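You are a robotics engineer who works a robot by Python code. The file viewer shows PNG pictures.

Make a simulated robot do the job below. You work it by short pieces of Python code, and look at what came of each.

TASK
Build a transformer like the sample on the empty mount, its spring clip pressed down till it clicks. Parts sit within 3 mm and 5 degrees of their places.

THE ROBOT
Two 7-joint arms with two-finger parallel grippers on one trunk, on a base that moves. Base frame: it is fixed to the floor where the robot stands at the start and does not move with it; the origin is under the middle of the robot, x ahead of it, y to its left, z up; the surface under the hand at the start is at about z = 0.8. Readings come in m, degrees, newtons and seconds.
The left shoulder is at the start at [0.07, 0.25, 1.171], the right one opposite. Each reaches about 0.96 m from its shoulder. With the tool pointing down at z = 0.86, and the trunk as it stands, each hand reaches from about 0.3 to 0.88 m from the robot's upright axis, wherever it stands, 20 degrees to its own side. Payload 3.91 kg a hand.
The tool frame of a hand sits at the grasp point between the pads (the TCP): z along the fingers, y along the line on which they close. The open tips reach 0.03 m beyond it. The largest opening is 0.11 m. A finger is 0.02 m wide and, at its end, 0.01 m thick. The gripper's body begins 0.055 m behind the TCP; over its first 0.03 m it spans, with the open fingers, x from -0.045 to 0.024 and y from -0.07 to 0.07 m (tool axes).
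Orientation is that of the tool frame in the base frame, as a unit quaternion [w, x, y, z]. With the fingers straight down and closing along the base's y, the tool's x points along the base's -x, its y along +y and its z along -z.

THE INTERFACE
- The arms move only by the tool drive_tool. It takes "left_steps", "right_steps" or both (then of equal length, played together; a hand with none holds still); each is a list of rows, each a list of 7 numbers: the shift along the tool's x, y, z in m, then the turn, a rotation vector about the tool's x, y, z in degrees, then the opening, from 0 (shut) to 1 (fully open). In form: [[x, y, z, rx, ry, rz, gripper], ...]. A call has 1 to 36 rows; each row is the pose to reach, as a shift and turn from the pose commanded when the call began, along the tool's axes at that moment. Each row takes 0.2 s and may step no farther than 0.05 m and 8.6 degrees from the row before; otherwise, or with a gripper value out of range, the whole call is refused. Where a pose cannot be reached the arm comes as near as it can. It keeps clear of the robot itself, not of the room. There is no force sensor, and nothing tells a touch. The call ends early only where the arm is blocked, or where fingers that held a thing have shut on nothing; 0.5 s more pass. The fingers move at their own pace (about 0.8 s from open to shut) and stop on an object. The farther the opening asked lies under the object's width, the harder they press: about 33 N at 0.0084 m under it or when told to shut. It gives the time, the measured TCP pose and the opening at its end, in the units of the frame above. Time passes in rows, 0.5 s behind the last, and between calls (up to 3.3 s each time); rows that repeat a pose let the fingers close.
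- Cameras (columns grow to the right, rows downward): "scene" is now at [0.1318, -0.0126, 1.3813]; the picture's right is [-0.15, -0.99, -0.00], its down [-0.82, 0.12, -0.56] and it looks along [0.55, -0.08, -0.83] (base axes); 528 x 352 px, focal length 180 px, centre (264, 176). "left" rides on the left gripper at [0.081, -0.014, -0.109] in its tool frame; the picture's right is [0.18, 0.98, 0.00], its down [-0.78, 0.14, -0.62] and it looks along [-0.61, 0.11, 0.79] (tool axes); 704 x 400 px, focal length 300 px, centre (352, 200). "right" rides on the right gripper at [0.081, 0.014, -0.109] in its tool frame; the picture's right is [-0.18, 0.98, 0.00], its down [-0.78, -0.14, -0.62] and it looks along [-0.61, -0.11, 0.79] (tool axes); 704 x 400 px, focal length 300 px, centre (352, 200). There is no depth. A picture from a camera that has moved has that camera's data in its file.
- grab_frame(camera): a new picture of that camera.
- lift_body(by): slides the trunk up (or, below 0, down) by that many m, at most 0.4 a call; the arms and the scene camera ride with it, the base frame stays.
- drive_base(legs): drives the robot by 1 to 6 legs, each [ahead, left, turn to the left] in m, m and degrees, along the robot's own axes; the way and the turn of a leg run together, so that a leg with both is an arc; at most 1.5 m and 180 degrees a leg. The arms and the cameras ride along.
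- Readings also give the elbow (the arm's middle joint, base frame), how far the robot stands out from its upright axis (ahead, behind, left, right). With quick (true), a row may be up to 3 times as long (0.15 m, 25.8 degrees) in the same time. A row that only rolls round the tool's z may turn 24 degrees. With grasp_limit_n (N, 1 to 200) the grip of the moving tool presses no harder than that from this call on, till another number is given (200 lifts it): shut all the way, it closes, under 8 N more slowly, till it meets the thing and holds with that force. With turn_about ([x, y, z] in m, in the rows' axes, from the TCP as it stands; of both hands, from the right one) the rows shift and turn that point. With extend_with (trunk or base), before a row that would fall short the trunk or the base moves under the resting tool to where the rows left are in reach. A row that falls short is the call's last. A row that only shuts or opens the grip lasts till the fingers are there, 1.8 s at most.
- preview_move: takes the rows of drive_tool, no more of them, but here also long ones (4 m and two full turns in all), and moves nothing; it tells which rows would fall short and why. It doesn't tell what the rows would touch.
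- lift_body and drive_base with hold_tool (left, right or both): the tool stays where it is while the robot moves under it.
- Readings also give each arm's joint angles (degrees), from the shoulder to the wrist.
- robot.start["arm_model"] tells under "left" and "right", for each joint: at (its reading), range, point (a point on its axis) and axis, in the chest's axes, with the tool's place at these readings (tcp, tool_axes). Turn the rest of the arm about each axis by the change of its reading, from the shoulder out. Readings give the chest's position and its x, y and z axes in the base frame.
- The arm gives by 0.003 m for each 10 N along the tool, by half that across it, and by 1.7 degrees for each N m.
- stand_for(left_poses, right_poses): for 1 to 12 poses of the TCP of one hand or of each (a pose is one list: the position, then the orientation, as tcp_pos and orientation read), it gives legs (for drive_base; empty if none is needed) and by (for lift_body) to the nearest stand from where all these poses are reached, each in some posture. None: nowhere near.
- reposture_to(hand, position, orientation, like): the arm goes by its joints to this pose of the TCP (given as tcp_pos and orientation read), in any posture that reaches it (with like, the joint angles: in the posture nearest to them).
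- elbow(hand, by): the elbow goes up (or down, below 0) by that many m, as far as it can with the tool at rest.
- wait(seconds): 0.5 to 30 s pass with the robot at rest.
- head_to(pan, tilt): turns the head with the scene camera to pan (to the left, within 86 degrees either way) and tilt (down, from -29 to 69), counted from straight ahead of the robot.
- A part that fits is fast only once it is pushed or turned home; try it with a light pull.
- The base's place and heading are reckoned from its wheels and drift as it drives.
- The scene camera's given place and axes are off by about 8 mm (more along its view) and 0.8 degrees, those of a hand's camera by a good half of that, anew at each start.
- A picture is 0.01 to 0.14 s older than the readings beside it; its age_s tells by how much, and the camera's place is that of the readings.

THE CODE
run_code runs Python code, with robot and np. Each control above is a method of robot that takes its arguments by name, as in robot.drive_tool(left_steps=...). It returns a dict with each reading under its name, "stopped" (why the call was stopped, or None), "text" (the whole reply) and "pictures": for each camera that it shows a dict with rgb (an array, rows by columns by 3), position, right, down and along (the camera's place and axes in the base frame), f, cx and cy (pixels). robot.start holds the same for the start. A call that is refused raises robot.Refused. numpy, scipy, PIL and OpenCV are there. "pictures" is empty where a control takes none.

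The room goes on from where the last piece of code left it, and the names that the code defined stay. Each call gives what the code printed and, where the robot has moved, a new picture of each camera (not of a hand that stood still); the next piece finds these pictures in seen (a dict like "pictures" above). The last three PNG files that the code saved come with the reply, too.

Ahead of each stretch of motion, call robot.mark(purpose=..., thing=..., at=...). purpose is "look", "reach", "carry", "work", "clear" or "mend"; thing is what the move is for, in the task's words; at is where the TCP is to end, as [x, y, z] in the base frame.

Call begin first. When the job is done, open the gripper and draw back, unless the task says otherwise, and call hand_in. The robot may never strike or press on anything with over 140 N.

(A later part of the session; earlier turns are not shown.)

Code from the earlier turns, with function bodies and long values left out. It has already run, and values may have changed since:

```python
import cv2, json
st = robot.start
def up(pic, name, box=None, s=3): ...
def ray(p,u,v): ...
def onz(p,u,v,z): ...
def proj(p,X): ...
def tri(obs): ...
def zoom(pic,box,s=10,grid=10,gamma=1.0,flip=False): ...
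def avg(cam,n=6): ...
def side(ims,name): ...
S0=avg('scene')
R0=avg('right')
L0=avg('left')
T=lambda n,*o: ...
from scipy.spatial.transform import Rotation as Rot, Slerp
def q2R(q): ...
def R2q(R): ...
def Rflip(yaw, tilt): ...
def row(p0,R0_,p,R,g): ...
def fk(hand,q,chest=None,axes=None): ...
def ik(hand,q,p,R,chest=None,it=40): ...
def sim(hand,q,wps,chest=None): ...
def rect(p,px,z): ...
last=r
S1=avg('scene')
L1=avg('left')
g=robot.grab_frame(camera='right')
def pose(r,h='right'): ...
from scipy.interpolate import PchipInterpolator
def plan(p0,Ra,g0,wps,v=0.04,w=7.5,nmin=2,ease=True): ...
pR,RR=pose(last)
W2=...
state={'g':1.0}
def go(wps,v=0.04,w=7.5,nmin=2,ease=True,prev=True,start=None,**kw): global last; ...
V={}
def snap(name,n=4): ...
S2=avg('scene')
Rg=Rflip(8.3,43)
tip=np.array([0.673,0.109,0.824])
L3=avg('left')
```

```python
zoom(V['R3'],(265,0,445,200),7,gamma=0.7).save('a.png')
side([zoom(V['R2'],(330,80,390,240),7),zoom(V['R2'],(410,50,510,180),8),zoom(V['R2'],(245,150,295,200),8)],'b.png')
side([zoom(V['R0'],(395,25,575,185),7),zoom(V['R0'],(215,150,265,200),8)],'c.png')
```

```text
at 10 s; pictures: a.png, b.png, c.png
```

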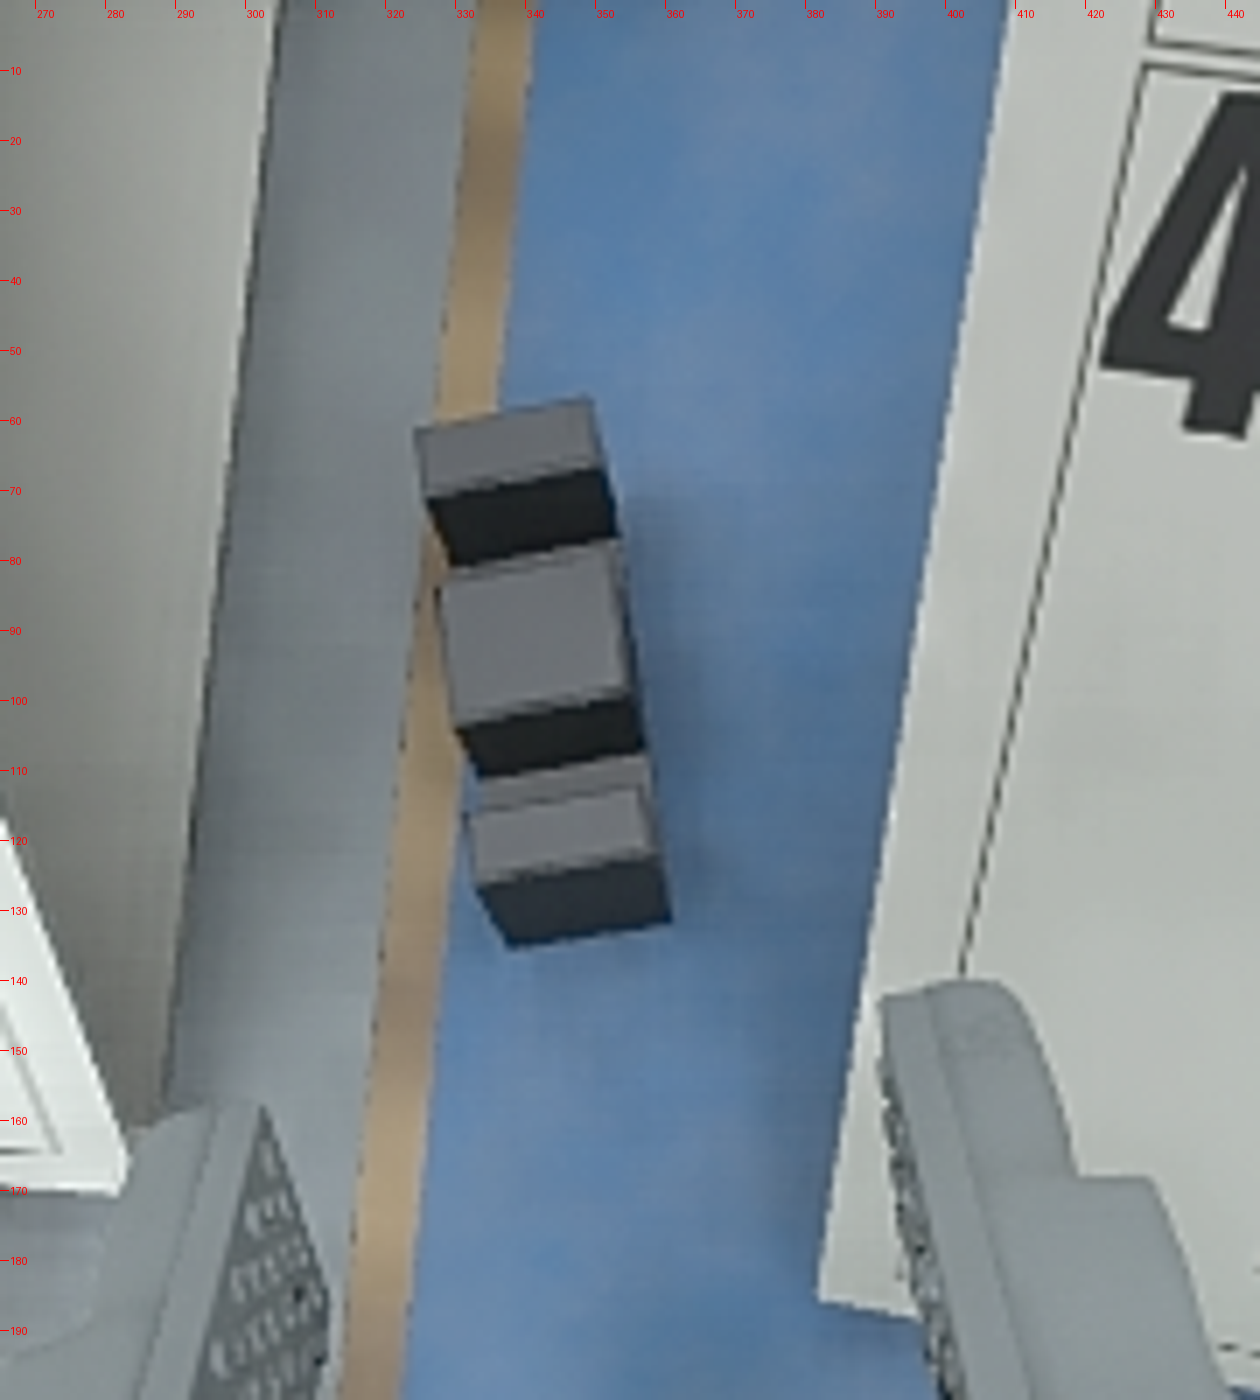

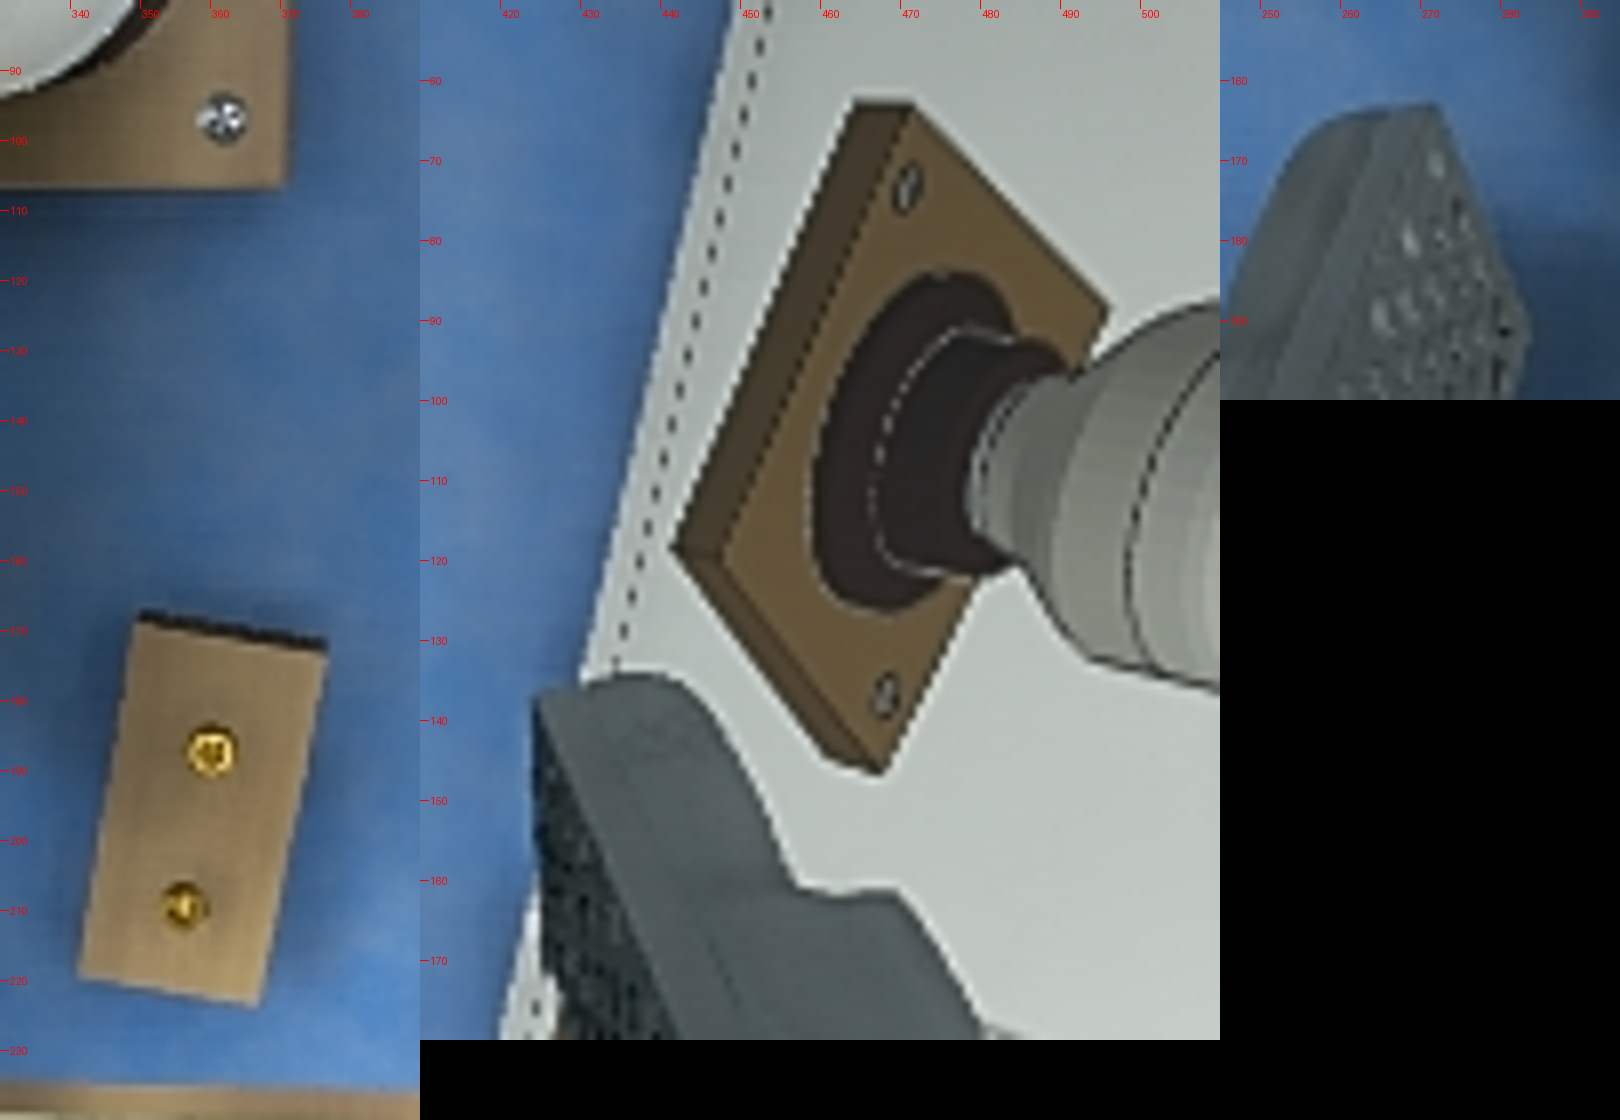

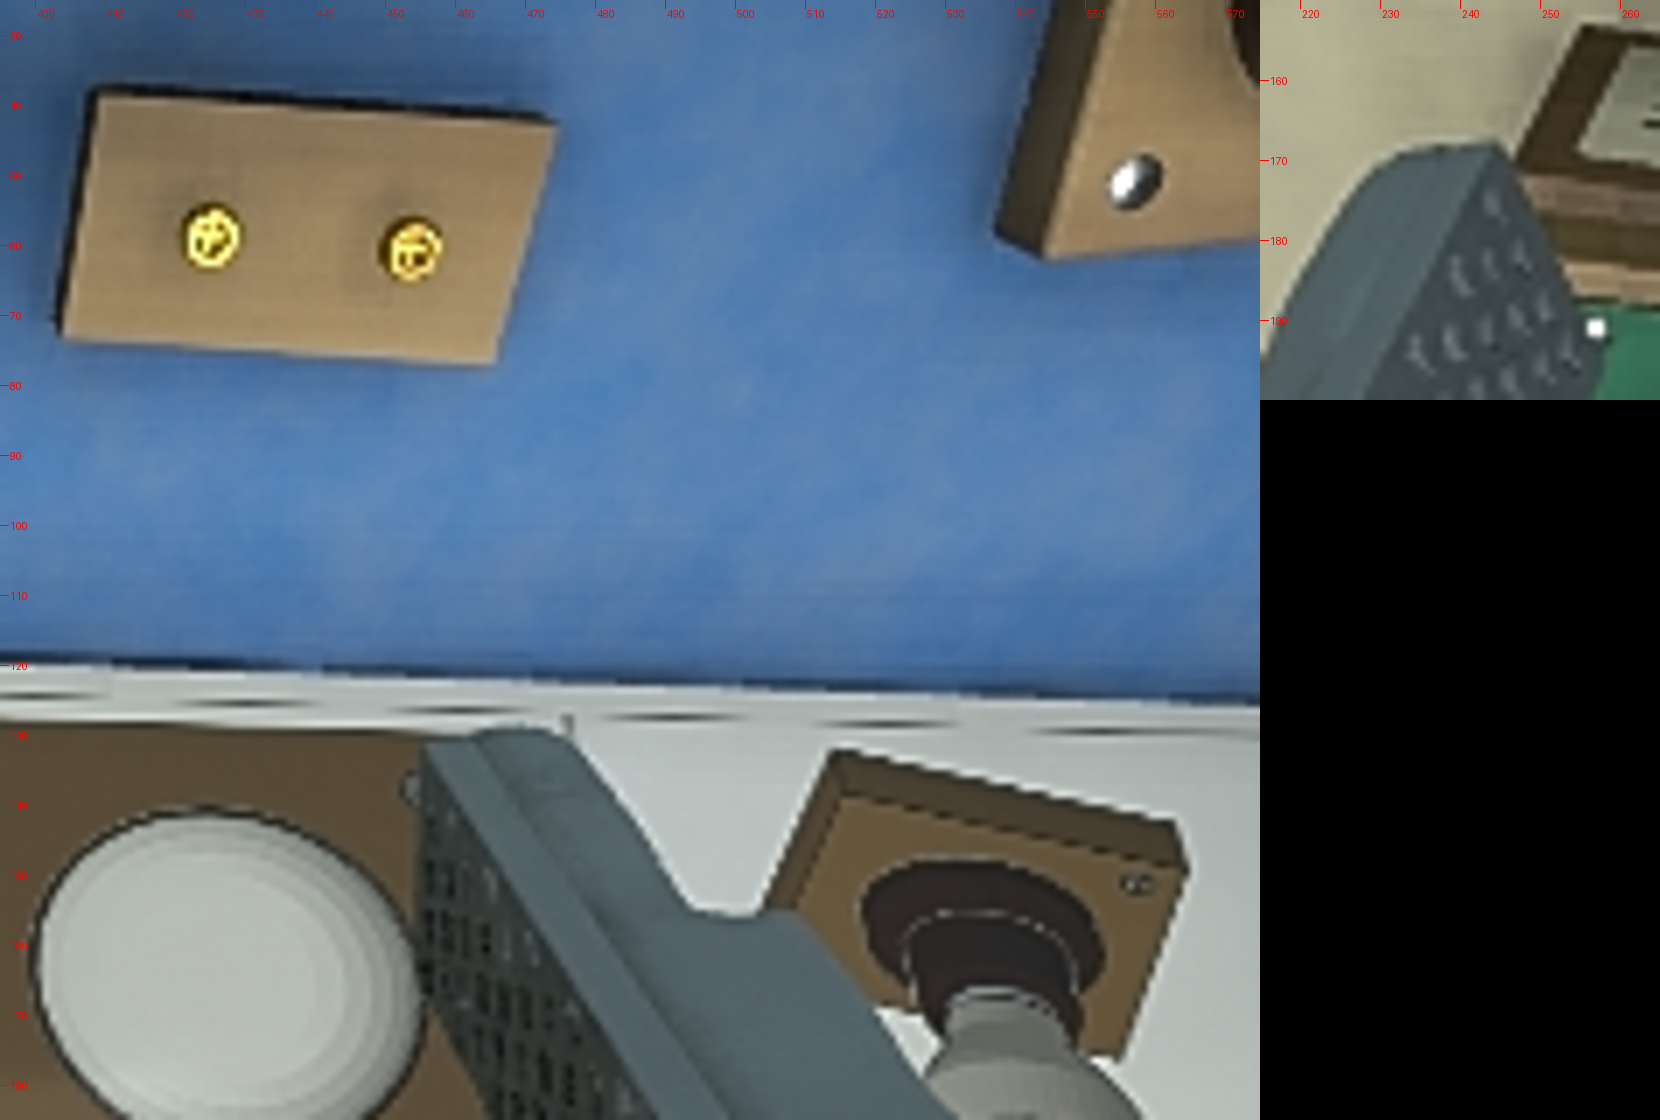

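```python
from scipy.optimize import least_squares
V.update(S0=S0,S1=S1,S2=S2,L0=L0,L1=L1)
OBS={
 'scr1':{'R0':(453.8,60.7),'R2':(360.2,187.3),'S0':(307.7,179.8)},
 'scr2':{'R0':(425.2,58.8),'R2':(356.2,209.4),'S0':(316.5,180.7)},
 'blk1':{'R0':(465.8,77.2),'R2':(377,173.6),'S0':(302,176)},
 'blk2':{'R0':(403.8,73.4),'R2':(367,223.8),'S0':(321,177.5)},
 'blk3':{'R0':(409,38.7),'R2':(341,219.2),'S0':(321.8,185.7)},
 'blk4':{'R0':(474.8,43),'R2':(349.2,169)},
 'bscr':{'R0':(557,50.8),'R2':(361.8,96.9),'R3':(665.8,374.8)},
 'bcor':{'R0':(544,62.4),'R2':(371,107)},
 'cs1':{'R0':(557.4,151.3),'R2':(470.9,73.4)},
 'cc1':{'R0':(513.8,131.8),'R2':(441.2,118.4)},
 'cc2':{'R0':(555.2,176.5),'R2':(496.4,88.6)},
 'LEDBL':{'S0':(225.7,161),'L0':(335,28),'R3':(381.8,185.7)},
 'FerBR':{'S0':(205,161),'L0':(398.5,53.3),'R3':(282,170.7)},
 'LEDmid':{'S0':(225.7,127.3),'L0':(296.5,112),'R3':(428.8,7.6)},
 'E1a':{'L0':(343,76),'R3':(357.7,122.3)},
 'E1b':{'L0':(358.5,76.2),'R3':(333,126.5)},
 'E1c':{'L0':(356.7,116.7),'R3':(324.2,61.2)},
 'E1d':{'L0':(342.2,116.3),'R3':(349.3,56.7)},
 'E1e':{'L0':(343.3,70.2),'R3':(361,131.6)},
 'E1f':{'L0':(358.3,70.4),'R3':(337.7,135.7)},
 'm1':{'R0':(213,33.2),'S0':(380,188.2)},
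 'm2':{'R0':(292.2,24),'S0':(356.3,189.3)},
 'm3':{'R0':(303,80.2),'S0':(351.8,176.5)},
 'm4':{'R0':(231.3,87.3),'S0':(374,175.5)},
 'LEDiTL':{'S0':(224,88.3),'L0':(259.5,230.5)},
 'FeriTR':{'S0':(188.5,88.3),'L0':(387,261.3)},
 'brTR':{'S0':(329,138),'R0':(386.5,203.5)},
 'LEDTL':{'S0':(221,77.3),'S1':(230.3,122.7),'L1':(293.5,155.5)},
 'FerTR':{'S0':(189,77.5),'S1':(204.7,123.3),'L1':(366.3,178.7)},
}
# fingertip corners: (view, side, xsign, u, v)
FING=[('R0',-1,1,244,167.3),('R0',1,1,455.5,131.2),('R2',-1,1,272.2,162.7),('R2',-1,-1,283.9,191),('R2',1,1,424,136.6),('R3',-1,1,302.3,157.5),('R3',-1,-1,312.2,186.3),('R3',1,1,390.9,142.2)]
def camM(p): return np.stack([p['right'],p['down'],p['along']],1)
def corr(p,c,e=None):
    M=camM(p);q=dict(p)
    M2=M@Rot.from_rotvec(c[3:6]).as_matrix();pos=p['position']+M@c[:3]
    if e is not None:
        M2=Rot.from_rotvec(e[3:]).as_matrix()@M2;pos=pos+e[:3]
    q.update(position=pos,right=M2[:,0],down=M2[:,1],along=M2[:,2]);return q
def toolcam():
    ps=[p for k,p in V.items() if k[0]=='R']
    M=Rot.from_matrix([p['tR'].T@camM(p) for p in ps]).mean().as_matrix()
    pos=np.mean([p['tR'].T@(p['position']-p['tp']) for p in ps],0)
    return dict(position=pos,right=M[:,0],down=M[:,1],along=M[:,2],f=300.4,cx=352.,cy=200.)
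def BA(verbose=True):
    global CAL,PT,EV,FT
    names=list(OBS);views=sorted({v for o in OBS.values() for v in o});tc=toolcam()
    X0=np.array([tri([(V[v],*uv) for v,uv in OBS[n].items()])[0] for n in names])
    nv=len(views)
    def unpack(x): return dict(R=x[:6],L=x[6:12],S=x[12:18]),x[18:20],dict(zip(views,x[20:20+6*nv].reshape(-1,6))),x[20+6*nv:].reshape(-1,3)
    sg=dict(R=0.35,L=0.5,S=0.5)
    def res(x,show=False):
        cal,ft,ev,X=unpack(x);C={v:corr(V[v],cal[v[0]],ev[v]) for v in views};r=[]
        for n,Xi in zip(names,X):
            rr=[(proj(C[v],Xi)-uv) for v,uv in OBS[n].items()]
            if show: print(n,Xi,{v:e.round(1).tolist() for v,e in zip(OBS[n],rr)})
            r+=[e/sg[v[0]] for v,e in zip(OBS[n],rr)]
        t=corr(tc,cal['R'])
        for v,s,xs,u,vv in FING:
            e=proj(t,[xs*(0.01+ft[0]),s*V[v]['w']/2,0.03+ft[1]])-[u,vv];r.append(e/0.6)
            if show: print('finger',v,e.round(1))
        r.append(ft/[0.0007,0.001])
        for k,(a,b) in dict(R=(0.003,0.006),L=(0.003,0.006),S=(0.006,0.01)).items(): r+=[cal[k][:3]/a,cal[k][3:]/b]
        for v in views: r+=[ev[v][:3]/0.0004,ev[v][3:]/0.0012]
        return np.concatenate(r)
    s=least_squares(res,np.r_[np.zeros(20+6*nv),X0.ravel()],x_scale=0.001,loss='soft_l1',f_scale=2)
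    CAL,FT,EV,X=unpack(s.x);PT=dict(zip(names,X))
    if verbose: res(s.x,True)
    sd=np.sqrt(np.diag(np.linalg.inv(s.jac.T@s.jac)))
    print('cost',s.cost,'FT',FT);print(CAL);print('sd R',sd[:6])
    if verbose: print({k:(e*1000).round(1).tolist() for k,e in EV.items()})
def C(v): return corr(V[v],CAL[v[0]],EV.get(v))
for k,p in V.items():
    if k[0]=='R': print(k,p['tR'].T@(p['position']-p['tp']),p['tR'].T@p['along'])
BA()
```

```text
R0 [ 0.0811  0.0147 -0.1069] [-0.6056 -0.1086  0.7883]
R1 [ 0.0807  0.0174 -0.1083] [-0.6047 -0.1093  0.7889]
R2 [ 0.0815  0.0146 -0.1084] [-0.6059 -0.1102  0.7879]
R3 [ 0.0792  0.0143 -0.1071] [-0.6047 -0.1069  0.7892]
scr1 [ 0.4634 -0.2201  0.8151] {'R0': [0.0, -0.1], 'R2': [0.1, 0.0], 'S0': [0.1, -0.1]}
scr2 [ 0.4558 -0.2508  0.8141] {'R0': [0.0, -0.1], 'R2': [0.1, 0.1], 'S0': [-0.2, -0.2]}
blk1 [ 0.4856 -0.2048  0.8102] {'R0': [-0.0, 0.1], 'R2': [-0.2, -0.1], 'S0': [-0.0, 0.1]}
blk2 [ 0.4683 -0.2746  0.8098] {'R0': [0.0, 0.0], 'R2': [-0.0, -0.0], 'S0': [0.1, 0.1]}
blk3 [ 0.4338 -0.2662  0.8087] {'R0': [0.1, -0.2], 'R2': [0.2, 0.1], 'S0': [-0.0, 0.1]}
blk4 [ 0.451  -0.1965  0.8094] {'R0': [0.0, -0.0], 'R2': [0.0, 0.0]}
bscr [ 0.4735 -0.1109  0.8159] {'R0': [-0.1, 0.0], 'R2': [0.1, -0.2], 'R3': [0.0, 0.1]}
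bcor [ 0.4831 -0.1228  0.8169] {'R0': [-0.0, 0.1], 'R2': [-0.1, -0.1]}
cs1 [ 0.5879 -0.0969  0.838 ] {'R0': [0.0, -0.1], 'R2': [0.1, 0.0]}
cc1 [ 0.5639 -0.1426  0.8144] {'R0': [0.0, -0.0], 'R2': [0.0, 0.0]}
cc2 [ 0.6024 -0.1125  0.8692] {'R0': [-0.0, 0.0], 'R2': [-0.0, -0.0]}
LEDBL [0.6083 0.0821 0.8035] {'S0': [0.2, 0.0], 'L0': [-0.3, -0.1], 'R3': [-0.1, -0.0]}
FerBR [0.6228 0.1689 0.8022] {'S0': [-0.3, -0.1], 'L0': [-0.0, 0.1], 'R3': [0.0, 0.1]}
LEDmid [0.6766 0.058  0.9186] {'S0': [0.6, 0.0], 'L0': [1.8, 0.0], 'R3': [0.2, -0.0]}
E1a [0.6625 0.1019 0.8061] {'L0': [0.3, -0.2], 'R3': [0.1, -0.1]}
E1b [0.6575 0.122  0.8123] {'L0': [0.1, -0.1], 'R3': [0.0, -0.0]}
E1c [0.7129 0.1294 0.8155] {'L0': [-0.4, 0.2], 'R3': [-0.1, 0.1]}
E1d [0.7174 0.1086 0.8122] {'L0': [-0.5, 0.2], 'R3': [-0.1, 0.1]}
E1e [0.6615 0.1011 0.7832] {'L0': [-0.0, 0.0], 'R3': [-0.0, 0.0]}
E1f [0.6561 0.1216 0.7907] {'L0': [-0.0, 0.0], 'R3': [-0.0, 0.0]}
m1 [ 0.3902 -0.4679  0.8143] {'R0': [-0.0, -0.0], 'S0': [-0.1, -0.0]}
m2 [ 0.3976 -0.3846  0.812 ] {'R0': [0.1, 0.0], 'S0': [0.5, 0.4]}
m3 [ 0.4533 -0.389   0.8138] {'R0': [0.0, 0.0], 'S0': [0.1, 0.1]}
m4 [ 0.4454 -0.4722  0.8151] {'R0': [-0.0, -0.0], 'S0': [-0.2, -0.1]}
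LEDiTL [0.7491 0.0432 1.0306] {'S0': [0.2, -0.2], 'L0': [0.1, -0.0]}
FeriTR [0.7747 0.1715 1.0262] {'S0': [-0.5, 0.1], 'L0': [-0.1, -0.0]}
brTR [ 0.5775 -0.3161  0.904 ] {'S0': [-0.0, -0.0], 'R0': [-0.0, -0.0]}
LEDTL [0.7599 0.0493 1.0621] {'S0': [-0.4, 0.2], 'S1': [-0.5, 0.2], 'L1': [-0.3, 0.1]}
FerTR [0.7803 0.1556 1.0599] {'S0': [0.3, 0.1], 'S1': [0.2, -0.6], 'L1': [0.2, -0.1]}
finger R0 [-0.  -0.1]
finger R0 [0.2 0.2]
finger R2 [-0.1 -0.3]
finger R2 [-0.3  0. ]
finger R2 [-0.3  0.2]
finger R3 [ 0.8 -0.3]
finger R3 [0.4 0.1]
finger R3 [-1.1  0.3]
cost 21.81841296188695 FT [-0.0005 -0.0008]
{'R': array([ 0.0001, -0.0009, -0.0006,  0.002 ,  0.0024,  0.0074]), 'L': array([ 0.0033, -0.0002,  0.005 , -0.0017, -0.0051, -0.0008]), 'S': array([-0.0021,  0.004 , -0.0049, -0.0023, -0.0062,  0.002 ])}
sd R [0.0005 0.0009 0.0008 0.0035 0.0026 0.002 ]
{'L0': [0.0, 0.1, -0.1, 0.0, -0.1, -0.1], 'L1': [-0.0, -0.1, 0.0, -0.2, -0.0, -0.0], 'R0': [-0.1, -0.0, -0.1, -0.3, 0.4, -0.1], 'R2': [0.3, 0.1, 0.0, 0.2, -0.8, 0.4], 'R3': [-0.2, -0.1, 0.1, -0.0, 0.4, -0.1], 'S0': [-0.1, -0.0, -0.0, -0.1, 0.5, -0.1], 'S1': [0.0, 0.0, 0.0, 0.2, -0.5, 0.1]}
at 10 s; pictures: none, as the robot has not moved
```

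```python
tc0=toolcam();tc0['position']=np.array([0.0808,0.0143,-0.1087]);print(tc0)
def toolcam(): return tc0
def tpose(p):
    R=camM(p)@camM(tc0).T;R=Rot.from_matrix(R).as_matrix()
    return p['position']-R@tc0['position'],R
for k in ('R0','R1','R2','R3'): print(k,tpose(V[k])[0],V[k]['tp'],np.degrees(Rot.from_matrix(tpose(V[k])[1]@V[k]['tR'].T).as_rotvec()))
a=cv2.cvtColor(V['R0']['rgb'],cv2.COLOR_RGB2GRAY);b=cv2.cvtColor(V['R1']['rgb'],cv2.COLOR_RGB2GRAY)
ns=[n for n in OBS if 'R0' in OBS[n]]
p0=np.float32([OBS[n]['R0'] for n in ns])
p1,_,_=cv2.calcOpticalFlowPyrLK(a,b,p0-0.5,None,winSize=(13,13),maxLevel=1)
for n,x,y in list(zip(ns,p0,p1+0.5))[::3]: print(n,(y-x).round(2),(proj(V['R1'],PT[n])-proj(V['R0'],PT[n])).round(2))
del OBS['LEDmid']['L0']
BA(False)
c=C('R3')
print(onz(c,361,131.6,0.8),onz(c,337.7,135.7,0.8),onz(c,381.8,185.7,0.8),PT['LEDBL'],PT['FerBR'])
for z in (0.822,0.825,0.828): print(rect(c,[(357.7,122.3),(333,126.5),(324.2,61.2),(349.3,56.7)],z)[:2])
t=corr(tc0,CAL['R'])
for n,uv,z in [('rail R',(548,233),-0.055),('rail L',(149,283),-0.055),('railb R',(594,298),-0.075),('green R',(590,308),-0.078)]: print(n,onz(t,*uv,z))
```

```text
{'position': array([ 0.0808,  0.0143, -0.1087]), 'right': array([-0.1778,  0.9841, -0.0008]), 'down': array([-0.7759, -0.1407, -0.6149]), 'along': array([-0.6053, -0.1087,  0.7886]), 'f': 300.4, 'cx': 352.0, 'cy': 200.0}
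R0 [ 0.4447 -0.3324  1.0609] [ 0.445  -0.3328  1.0626] [ 0.003  -0.0267  0.011 ]
R1 [ 0.4443 -0.3322  1.0603] [ 0.4443 -0.3352  1.0607] [-0.0445  0.0419  0.0061]
R2 [ 0.4691 -0.1458  1.0518] [ 0.469  -0.1465  1.0518] [-0.0659  0.0568 -0.0821]
R3 [0.5883 0.0943 0.9183] [0.5883 0.0946 0.9206] [-0.1034 -0.0605  0.0059]
scr1 [-0.5   0.55] [-0.35  0.92]
blk2 [-0.43  0.57] [-0.32  0.91]
bscr [-0.44  0.74] [-0.43  0.9 ]
cc1 [-0.27  0.46] [-0.3   0.78]
m2 [107.53 225.1 ] [-0.35  1.02]
brTR [-0.4  0.6] [-0.21  0.91]
cost 14.155221650336653 FT [-0.0006 -0.0009]
{'R': array([ 0.0011, -0.0018,  0.0002,  0.    ,  0.0022,  0.008 ]), 'L': array([-0.    , -0.0003,  0.0038, -0.0025, -0.0014,  0.0022]), 'S': array([-0.0015,  0.0031, -0.0034, -0.0019, -0.0069,  0.0047])}
sd R [0.0005 0.0009 0.0008 0.0036 0.0027 0.002 ]
[0.6563 0.0988 0.8   ] [0.6534 0.1191 0.8   ] [0.609  0.0812 0.8   ] [0.6081 0.0812 0.8064] [0.6228 0.1673 0.8037]
centre [0.683 0.113 0.822] len [0.02   0.0552 0.0207 0.0549] ang [  97.7    7.9  -83.1 -172.9]
[[0.657  0.0995 0.822 ]
 [0.6543 0.1193 0.822 ]]
centre [0.6816 0.1125 0.825 ] len [0.0197 0.0545 0.0205 0.0542] ang [  97.7    7.9  -83.1 -172.9]
[[0.6559 0.0992 0.825 ]
 [0.6533 0.1188 0.825 ]]
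centre [0.6802 0.1121 0.828 ] len [0.0194 0.0538 0.0202 0.0535] ang [  97.7    7.9  -83.1 -172.9]
[[0.6549 0.099  0.828 ]
 [0.6523 0.1182 0.828 ]]
rail R [ 0.0225  0.0536 -0.055 ]
rail L [ 0.0233 -0.0527 -0.055 ]
railb R [ 0.0258  0.0512 -0.075 ]
green R [ 0.0279  0.0481 -0.078 ]
at 10 s; pictures: none, as the robot has not moved
```

```python
def onx(p,u,v,x):
    o,d=ray(p,u,v);return o+d*(x-o[0])/d[0]
for uv in [(409,141),(418.5,167),(429,168.5),(439,198),(457,239),(462,240)]: print(uv,onx(t,*uv,0.0095)-[0,0.0451/2,0])
A=np.array([0.6081,0.0815,0.804]);B=PT['LEDTL']
hd=(B-A)*[1,1,0];hd/=np.linalg.norm(hd);ns_=np.array([-hd[1],hd[0],0]);e=(B-A)/np.linalg.norm(B-A);nf=np.cross(e,ns_);print(ns_,nf)
def clear(tcp,R,w):
    pts=[[x,w/2+th,z] for x in (-0.012,0,0.012) for z in np.linspace(-0.055,0.03,30) for th in [0.010 if z>0.01 else 0.015]]
    body=[[x,y,z] for x in (-0.045,0,0.024) for y in (0.04,0.054) for z in (-0.055,-0.07)]
    out=[]
    for P in (pts,body):
        X=np.array(P)@R.T+tcp-A;a=X@ns_;b=X@nf
        out.append(np.where((a>0)&(b>0),np.hypot(a,b),np.maximum(a,b)).min())
    return np.array(out)*1000
for th in (38,43):
  Rg=Rflip(7.5,th)
  for w in (0.045,0.034,0.03): print(th,w,clear(np.array([0.6778,0.112,0.8145])-0.0295*Rg[:,2],Rg,w))
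```

```text
(409, 141) [0.0095 0.0093 0.0272]
(418.5, 167) [0.0095 0.0095 0.0028]
(429, 168.5) [0.0095 0.0135 0.0004]
(439, 198) [ 0.0095  0.0129 -0.0199]
(457, 239) [ 0.0095  0.0136 -0.0411]
(462, 240) [ 0.0095  0.0149 -0.0418]
[0.2183 0.9759 0.    ] [-0.838   0.1875  0.5124]
38 0.045 [-4.8602  5.136 ]
38 0.034 [-0.5977  5.136 ]
38 0.03 [1.2549 5.136 ]
43 0.045 [-5.5052  9.1153]
43 0.034 [-1.0277  9.1153]
43 0.03 [0.4865 9.1153]
at 10 s; pictures: none, as the robot has not moved
```

```python
def cur(): return tpose(robot.grab_frame(camera='right')['pictures']['right'])
def go(wps,v=0.04,w=7.5,nmin=2,ease=True,prev=True,**kw):
    global last
    p,R=cur()
    rows=plan(p,R,state['g'],wps,v,w,nmin,ease)
    if prev:
        t=robot.preview_move(right_steps=rows)['text']
        if 'every row is in reach' not in t:
            print('NOT MOVED:',t);return None
    last=robot.drive_tool(right_steps=rows,**kw);state['g']=rows[-1][6]
    p1,R1_=cur()
    print(len(rows),'rows; stopped',last['stopped'],'tcp',p1,'err mm',((p1-wps[-1][0])*1000).round(1),'rot err',np.degrees(Rot.from_matrix(R1_@wps[-1][1].T).as_rotvec()).round(2),'w',last['right_gripper_width'])
    print('  q',last['right_joint angles'],'elbow',last['right_elbow'],'chest',last['chest position'],'read',last['right_tcp_pos'])
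    return last
def snap(name,n=4):
    p=avg('right',n);p['tp'],p['tR']=tpose(p);p['w']=last['right_gripper_width'];V[name]=p;return p
Rg=Rflip(6,43)
tipG=np.array([0.6776,0.1135,0.8145]);tcpG=tipG-0.0295*Rg[:,2]
robot.mark(purpose="reach",thing="lower core half of the transformer",at=tcpG.round(4).tolist())
go([(tcpG+[-0.04,-0.004,0.058],Rg,0.29),(tcpG+[-0.012,0.0005,0.026],Rg,0.29)],v=0.02)
snap('R4');L4=avg('left')
zoom(V['R4'],(265,60,445,260),7,gamma=0.7).save('a.png')
zoom(L4,(290,0,410,100),9,gamma=0.7).save('b.png')
```

```text
5 rows; stopped None tcp [0.6435 0.1118 0.8604] err mm [-2.1 -0.1 -1.7] rot err [0.14 0.09 0.11] w 0.032
  q [65.3, -2.5, -113.5, 66.9, -156.9, 58.0, 99.7] elbow [0.43, -0.2155, 1.1868] chest [0.0058, 0.0009, 1.3601] read [0.6431, 0.1125, 0.8615]
at 12 s; pictures: scene, right, a.png, b.png
```

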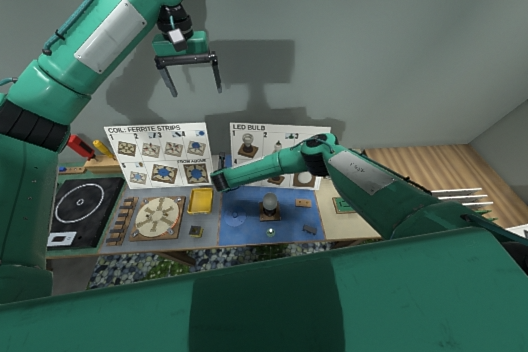

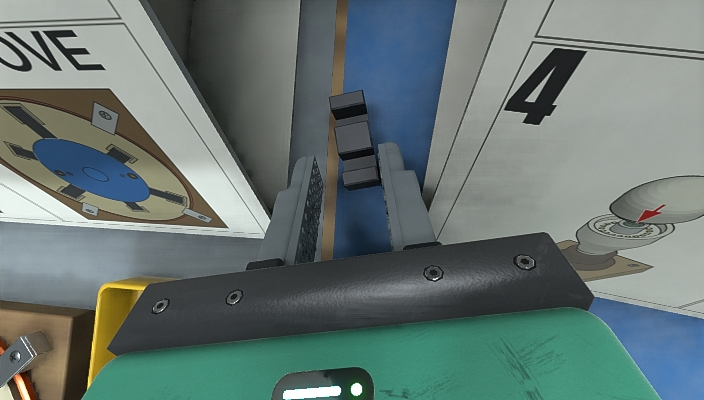

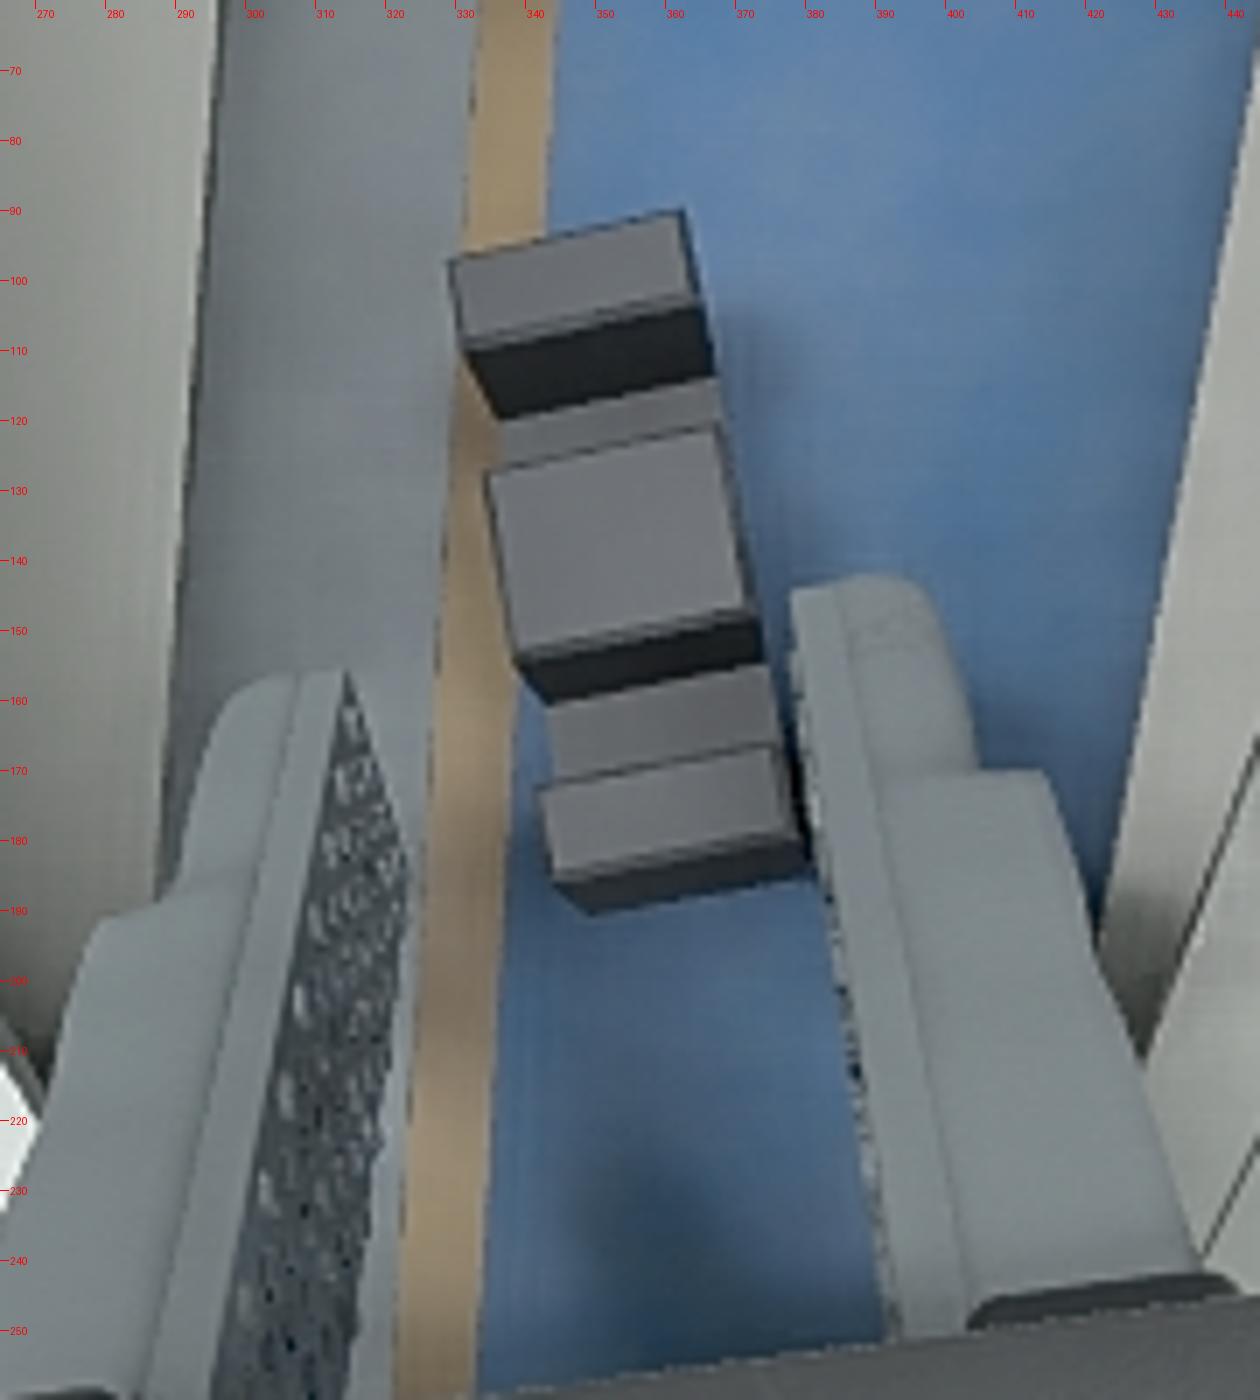

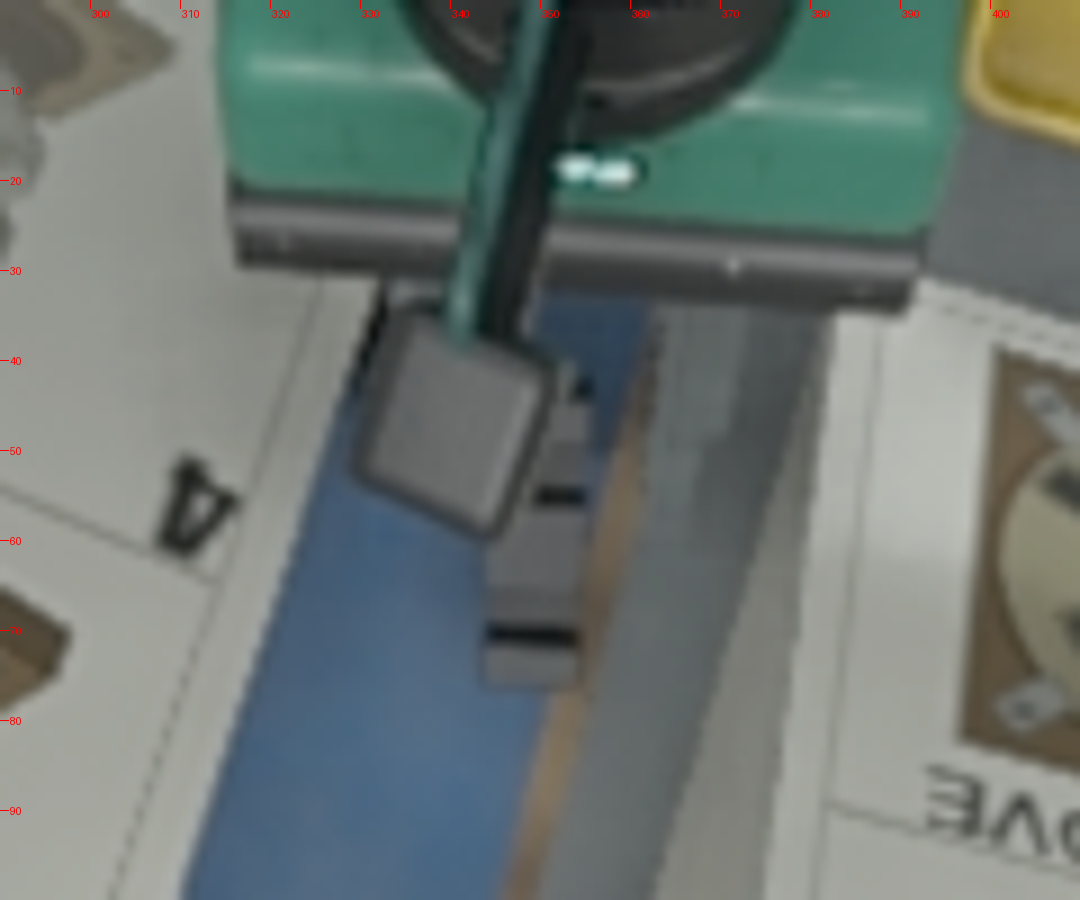

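```python
for n,uv in dict(E1a=(378.8,179),E1b=(343.9,185.3),E1c=(328.9,96.8),E1d=(362.7,89.6),E1e=(381.2,184.6),E1f=(349,190.6),LEDmid=(534,38.7)).items(): OBS[n]['R4']=uv
OBS['E1g']={'R3':(327.5,83.8),'R4':(334.1,127.2)}
OBS['E1h']={'R3':(354.8,99),'R4':(372.8,147.5)}
OBS['E1i']={'R3':(329.3,81),'R4':(336,120)}
OBS['E1j']={'R3':(333.3,111.2),'R4':(343.3,160.5)}
FING+=[('R4',-1,1,314.5,155.5),('R4',1,1,377.7,144.3),('R4',-1,-1,323.6,184.5)]
BA(False)
for n in OBS:
    if n[:2]=='E1':print(n,PT[n])
c=C('R4')
print(onz(c,381.2,184.6,0.8),onz(c,349,190.6,0.8))
for z in (0.822,0.825,0.828): print(rect(c,[OBS['E1'+k]['R4'] for k in 'abcd'],z)[:2])
print(tpose(V['R4']),EV['R4'])
```

```text
cost 22.39199352330329 FT [-0.0006 -0.0011]
{'R': array([ 0.0011, -0.0016,  0.0003,  0.0006,  0.0021,  0.0081]), 'L': array([-0.0002, -0.001 ,  0.0051, -0.0018, -0.0023,  0.0039]), 'S': array([-0.0018,  0.0026, -0.0023, -0.0029, -0.006 ,  0.0047])}
sd R [0.0004 0.0009 0.0009 0.0033 0.0025 0.0019]
E1a [0.6581 0.0995 0.8193]
E1b [0.6555 0.1201 0.8184]
E1c [0.71   0.1274 0.8201]
E1d [0.7136 0.1068 0.8183]
E1e [0.6578 0.0988 0.7955]
E1f [0.655  0.1202 0.7945]
E1g [0.6913 0.1249 0.819 ]
E1h [0.6769 0.102  0.8201]
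E1i [0.7011 0.1262 0.8038]
E1j [0.6735 0.1221 0.8049]
[0.6572 0.0984 0.8   ] [0.6543 0.1196 0.8   ]
centre [0.6834 0.1131 0.822 ] len [0.0206 0.0546 0.0207 0.0546] ang [  97.4    7.8  -82.7 -172.3]
[[0.6577 0.0992 0.822 ]
 [0.655  0.1197 0.822 ]]
centre [0.6825 0.1128 0.825 ] len [0.0203 0.0537 0.0204 0.0537] ang [  97.4    7.8  -82.7 -172.3]
[[0.6572 0.0991 0.825 ]
 [0.6546 0.1192 0.825 ]]
centre [0.6816 0.1125 0.828 ] len [0.0199 0.0527 0.02   0.0527] ang [  97.4    7.8  -82.7 -172.3]
[[0.6568 0.0991 0.828 ]
 [0.6542 0.1188 0.828 ]]
(array([0.6435, 0.1118, 0.8604]), array([[ 0.7283,  0.1064,  0.6769],
       [ 0.0762, -0.9943,  0.0743],
       [ 0.681 , -0.0025, -0.7323]])) [-0.      0.     -0.0001  0.0001 -0.0001 -0.0003]
at 12 s; pictures: none, as the robot has not moved
```

```python
Rg=Rflip(6.8,43)
tipG=np.array([0.677,0.113,0.8143]);tcpG=tipG-0.0292*Rg[:,2]
go([(tcpG,Rg,0.29)],v=0.012,nmin=3)
snap('R5')
def grip(g,n=1,**kw):
    global last
    last=robot.drive_tool(right_steps=[[0,0,0,0,0,0,g]]*n,**kw);state['g']=g
    print('grip',last['stopped'],last['right_gripper_width'],cur()[0])
if last['stopped'] is None and np.linalg.norm(cur()[0]-tcpG)<0.003:
    grip(0.0)
    snap('R6')
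    side([zoom(V['R5'],(290,100,410,260),6,gamma=0.7),zoom(V['R6'],(290,100,410,260),6,gamma=0.7)],'a.png')
```

```text
3 rows; stopped None tcp [0.657  0.1125 0.8353] err mm [-0.2  1.8 -0.4] rot err [ 0.15  0.17 -0.2 ] w 0.032
  q [62.9, -4.3, -113.8, 59.7, -157.4, 53.1, 98.0] elbow [0.4195, -0.2042, 1.1721] chest [0.0059, 0.0012, 1.3601] read [0.6579, 0.1098, 0.8365]
grip None 0.0206 [0.6562 0.1111 0.8359]
at 14 s; pictures: scene, right, a.png
```

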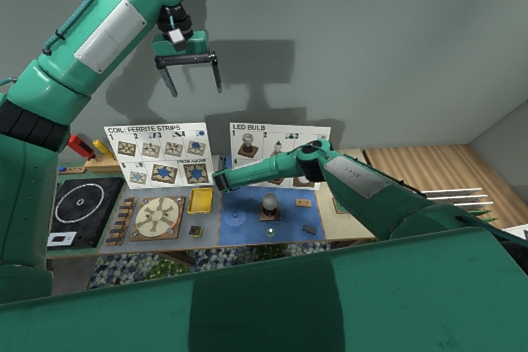

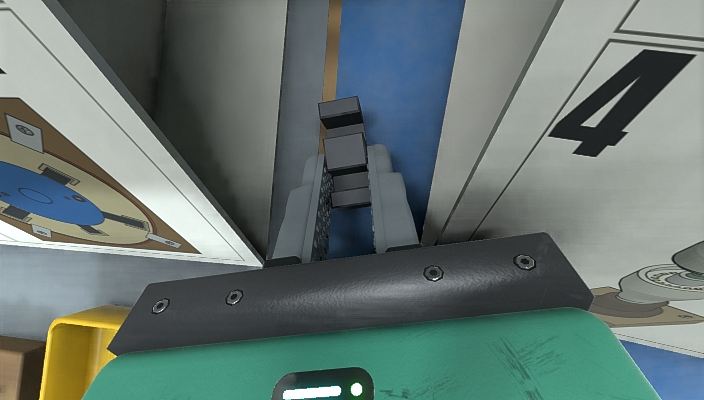

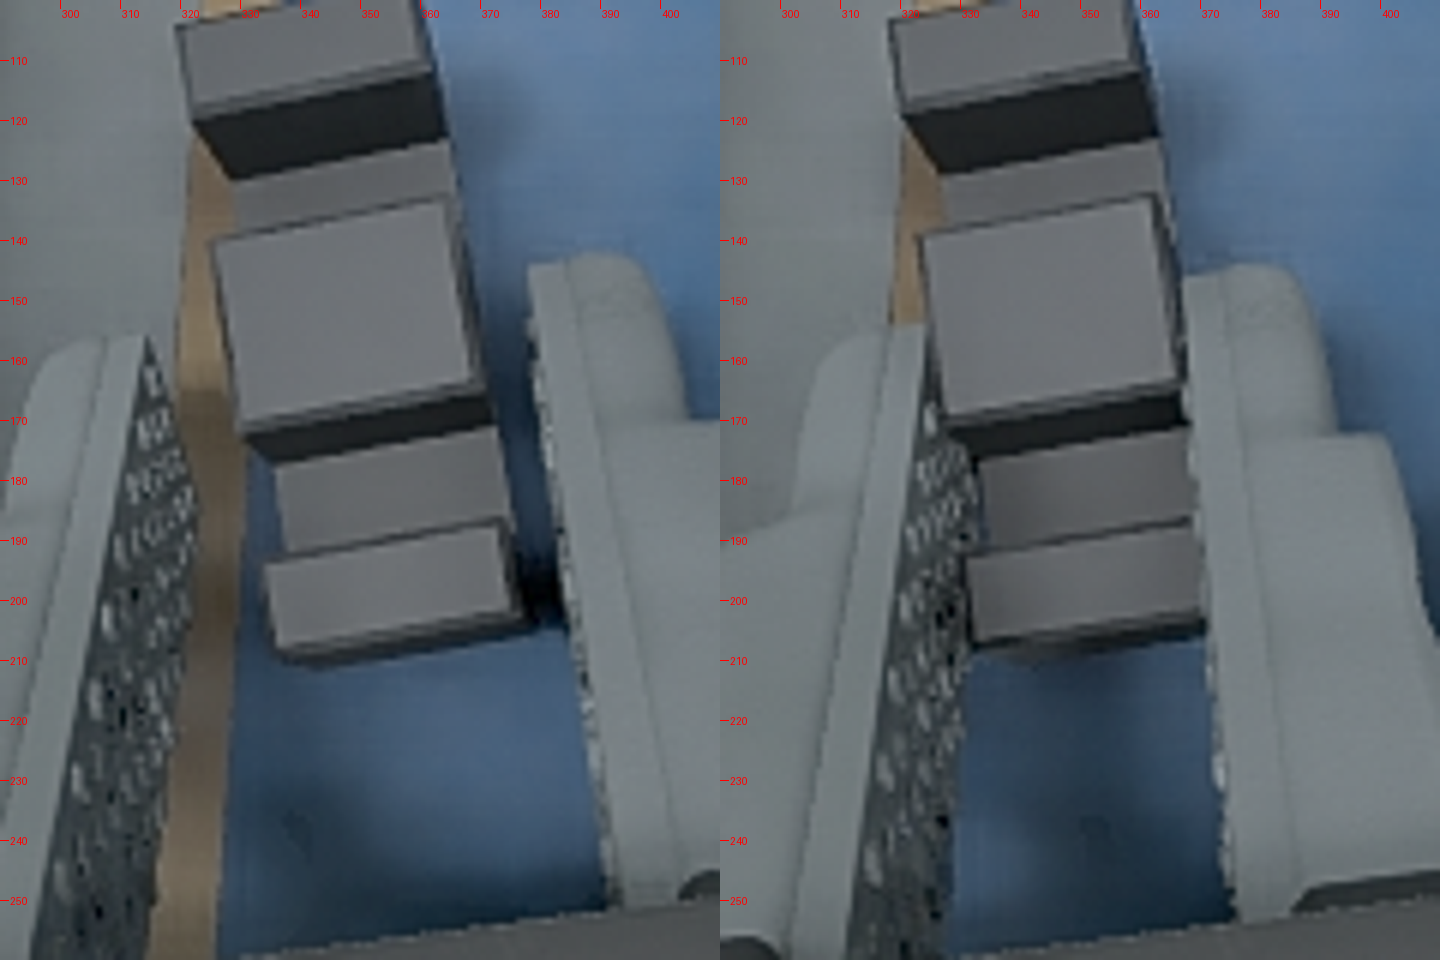

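```python
p6,R6=tpose(V['R6'])
t=corr(tc0,CAL['R'])
def ony(p,u,v,y):
    o,d=ray(p,u,v);return o+d*(y-o[1])/d[1]
cb=R6.T@(np.array([0.683,0.113,0.799])-p6);cb[1]=0;print('core bottom centre in tool',cb)
tilt6=np.degrees(np.arccos(-R6[2,2]));print(tilt6)
ms=np.array([PT['m%d'%i] for i in (1,2,3,4)]);print(ms)
ms=np.array([onz(C('R0'),*OBS['m%d'%i]['R0'],0.816) for i in (1,2,3,4)]);d=ms[1]-ms[0]+ms[2]-ms[3]
Mc=ms.mean(0);Myaw=np.degrees(np.arctan2(d[1],d[0]));print(Mc,Myaw)
Rp=Rflip(Myaw,tilt6);tcpP=np.array([Mc[0],Mc[1],0.815])-Rp@cb
robot.mark(purpose="carry",thing="lower core half of the transformer",at=tcpP.round(4).tolist())
go([(p6+[-0.008,-0.0005,0.022],R6,0),([0.595,0.102,0.935],R6,0),([0.525,0.05,1.02],Rflip(20,43),0),([0.47,-0.16,1.04],Rflip(52,43),0),(tcpP+[0.003,0.03,0.11],Rflip(Myaw-2,43),0),(tcpP+[0,0,0.035],Rp,0)])
snap('R7')
zoom(V['R7'],(250,50,450,250),6.5,gamma=0.8).save('a.png')
```

```text
core bottom centre in tool [-0.0054  0.      0.0453]
42.801245963012704
[[ 0.391  -0.4669  0.8137]
 [ 0.3983 -0.3837  0.8118]
 [ 0.4539 -0.3882  0.8137]
 [ 0.4461 -0.4714  0.8144]]
[ 0.4219 -0.4268  0.816 ] 84.9457472347124
21 rows; stopped None tcp [ 0.4242 -0.4548  0.8871] err mm [ 4.7 -1.2  0.3] rot err [-0.21 -0.21  0.16] w 0.0205
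  q [71.8, 75.8, -122.0, 89.2, -29.9, 42.9, -119.5] elbow [0.1738, -0.6324, 1.3121] chest [0.0059, -0.003, 1.3579] read [0.4242, -0.4543, 0.8865]
at 19 s; pictures: scene, right, a.png
```

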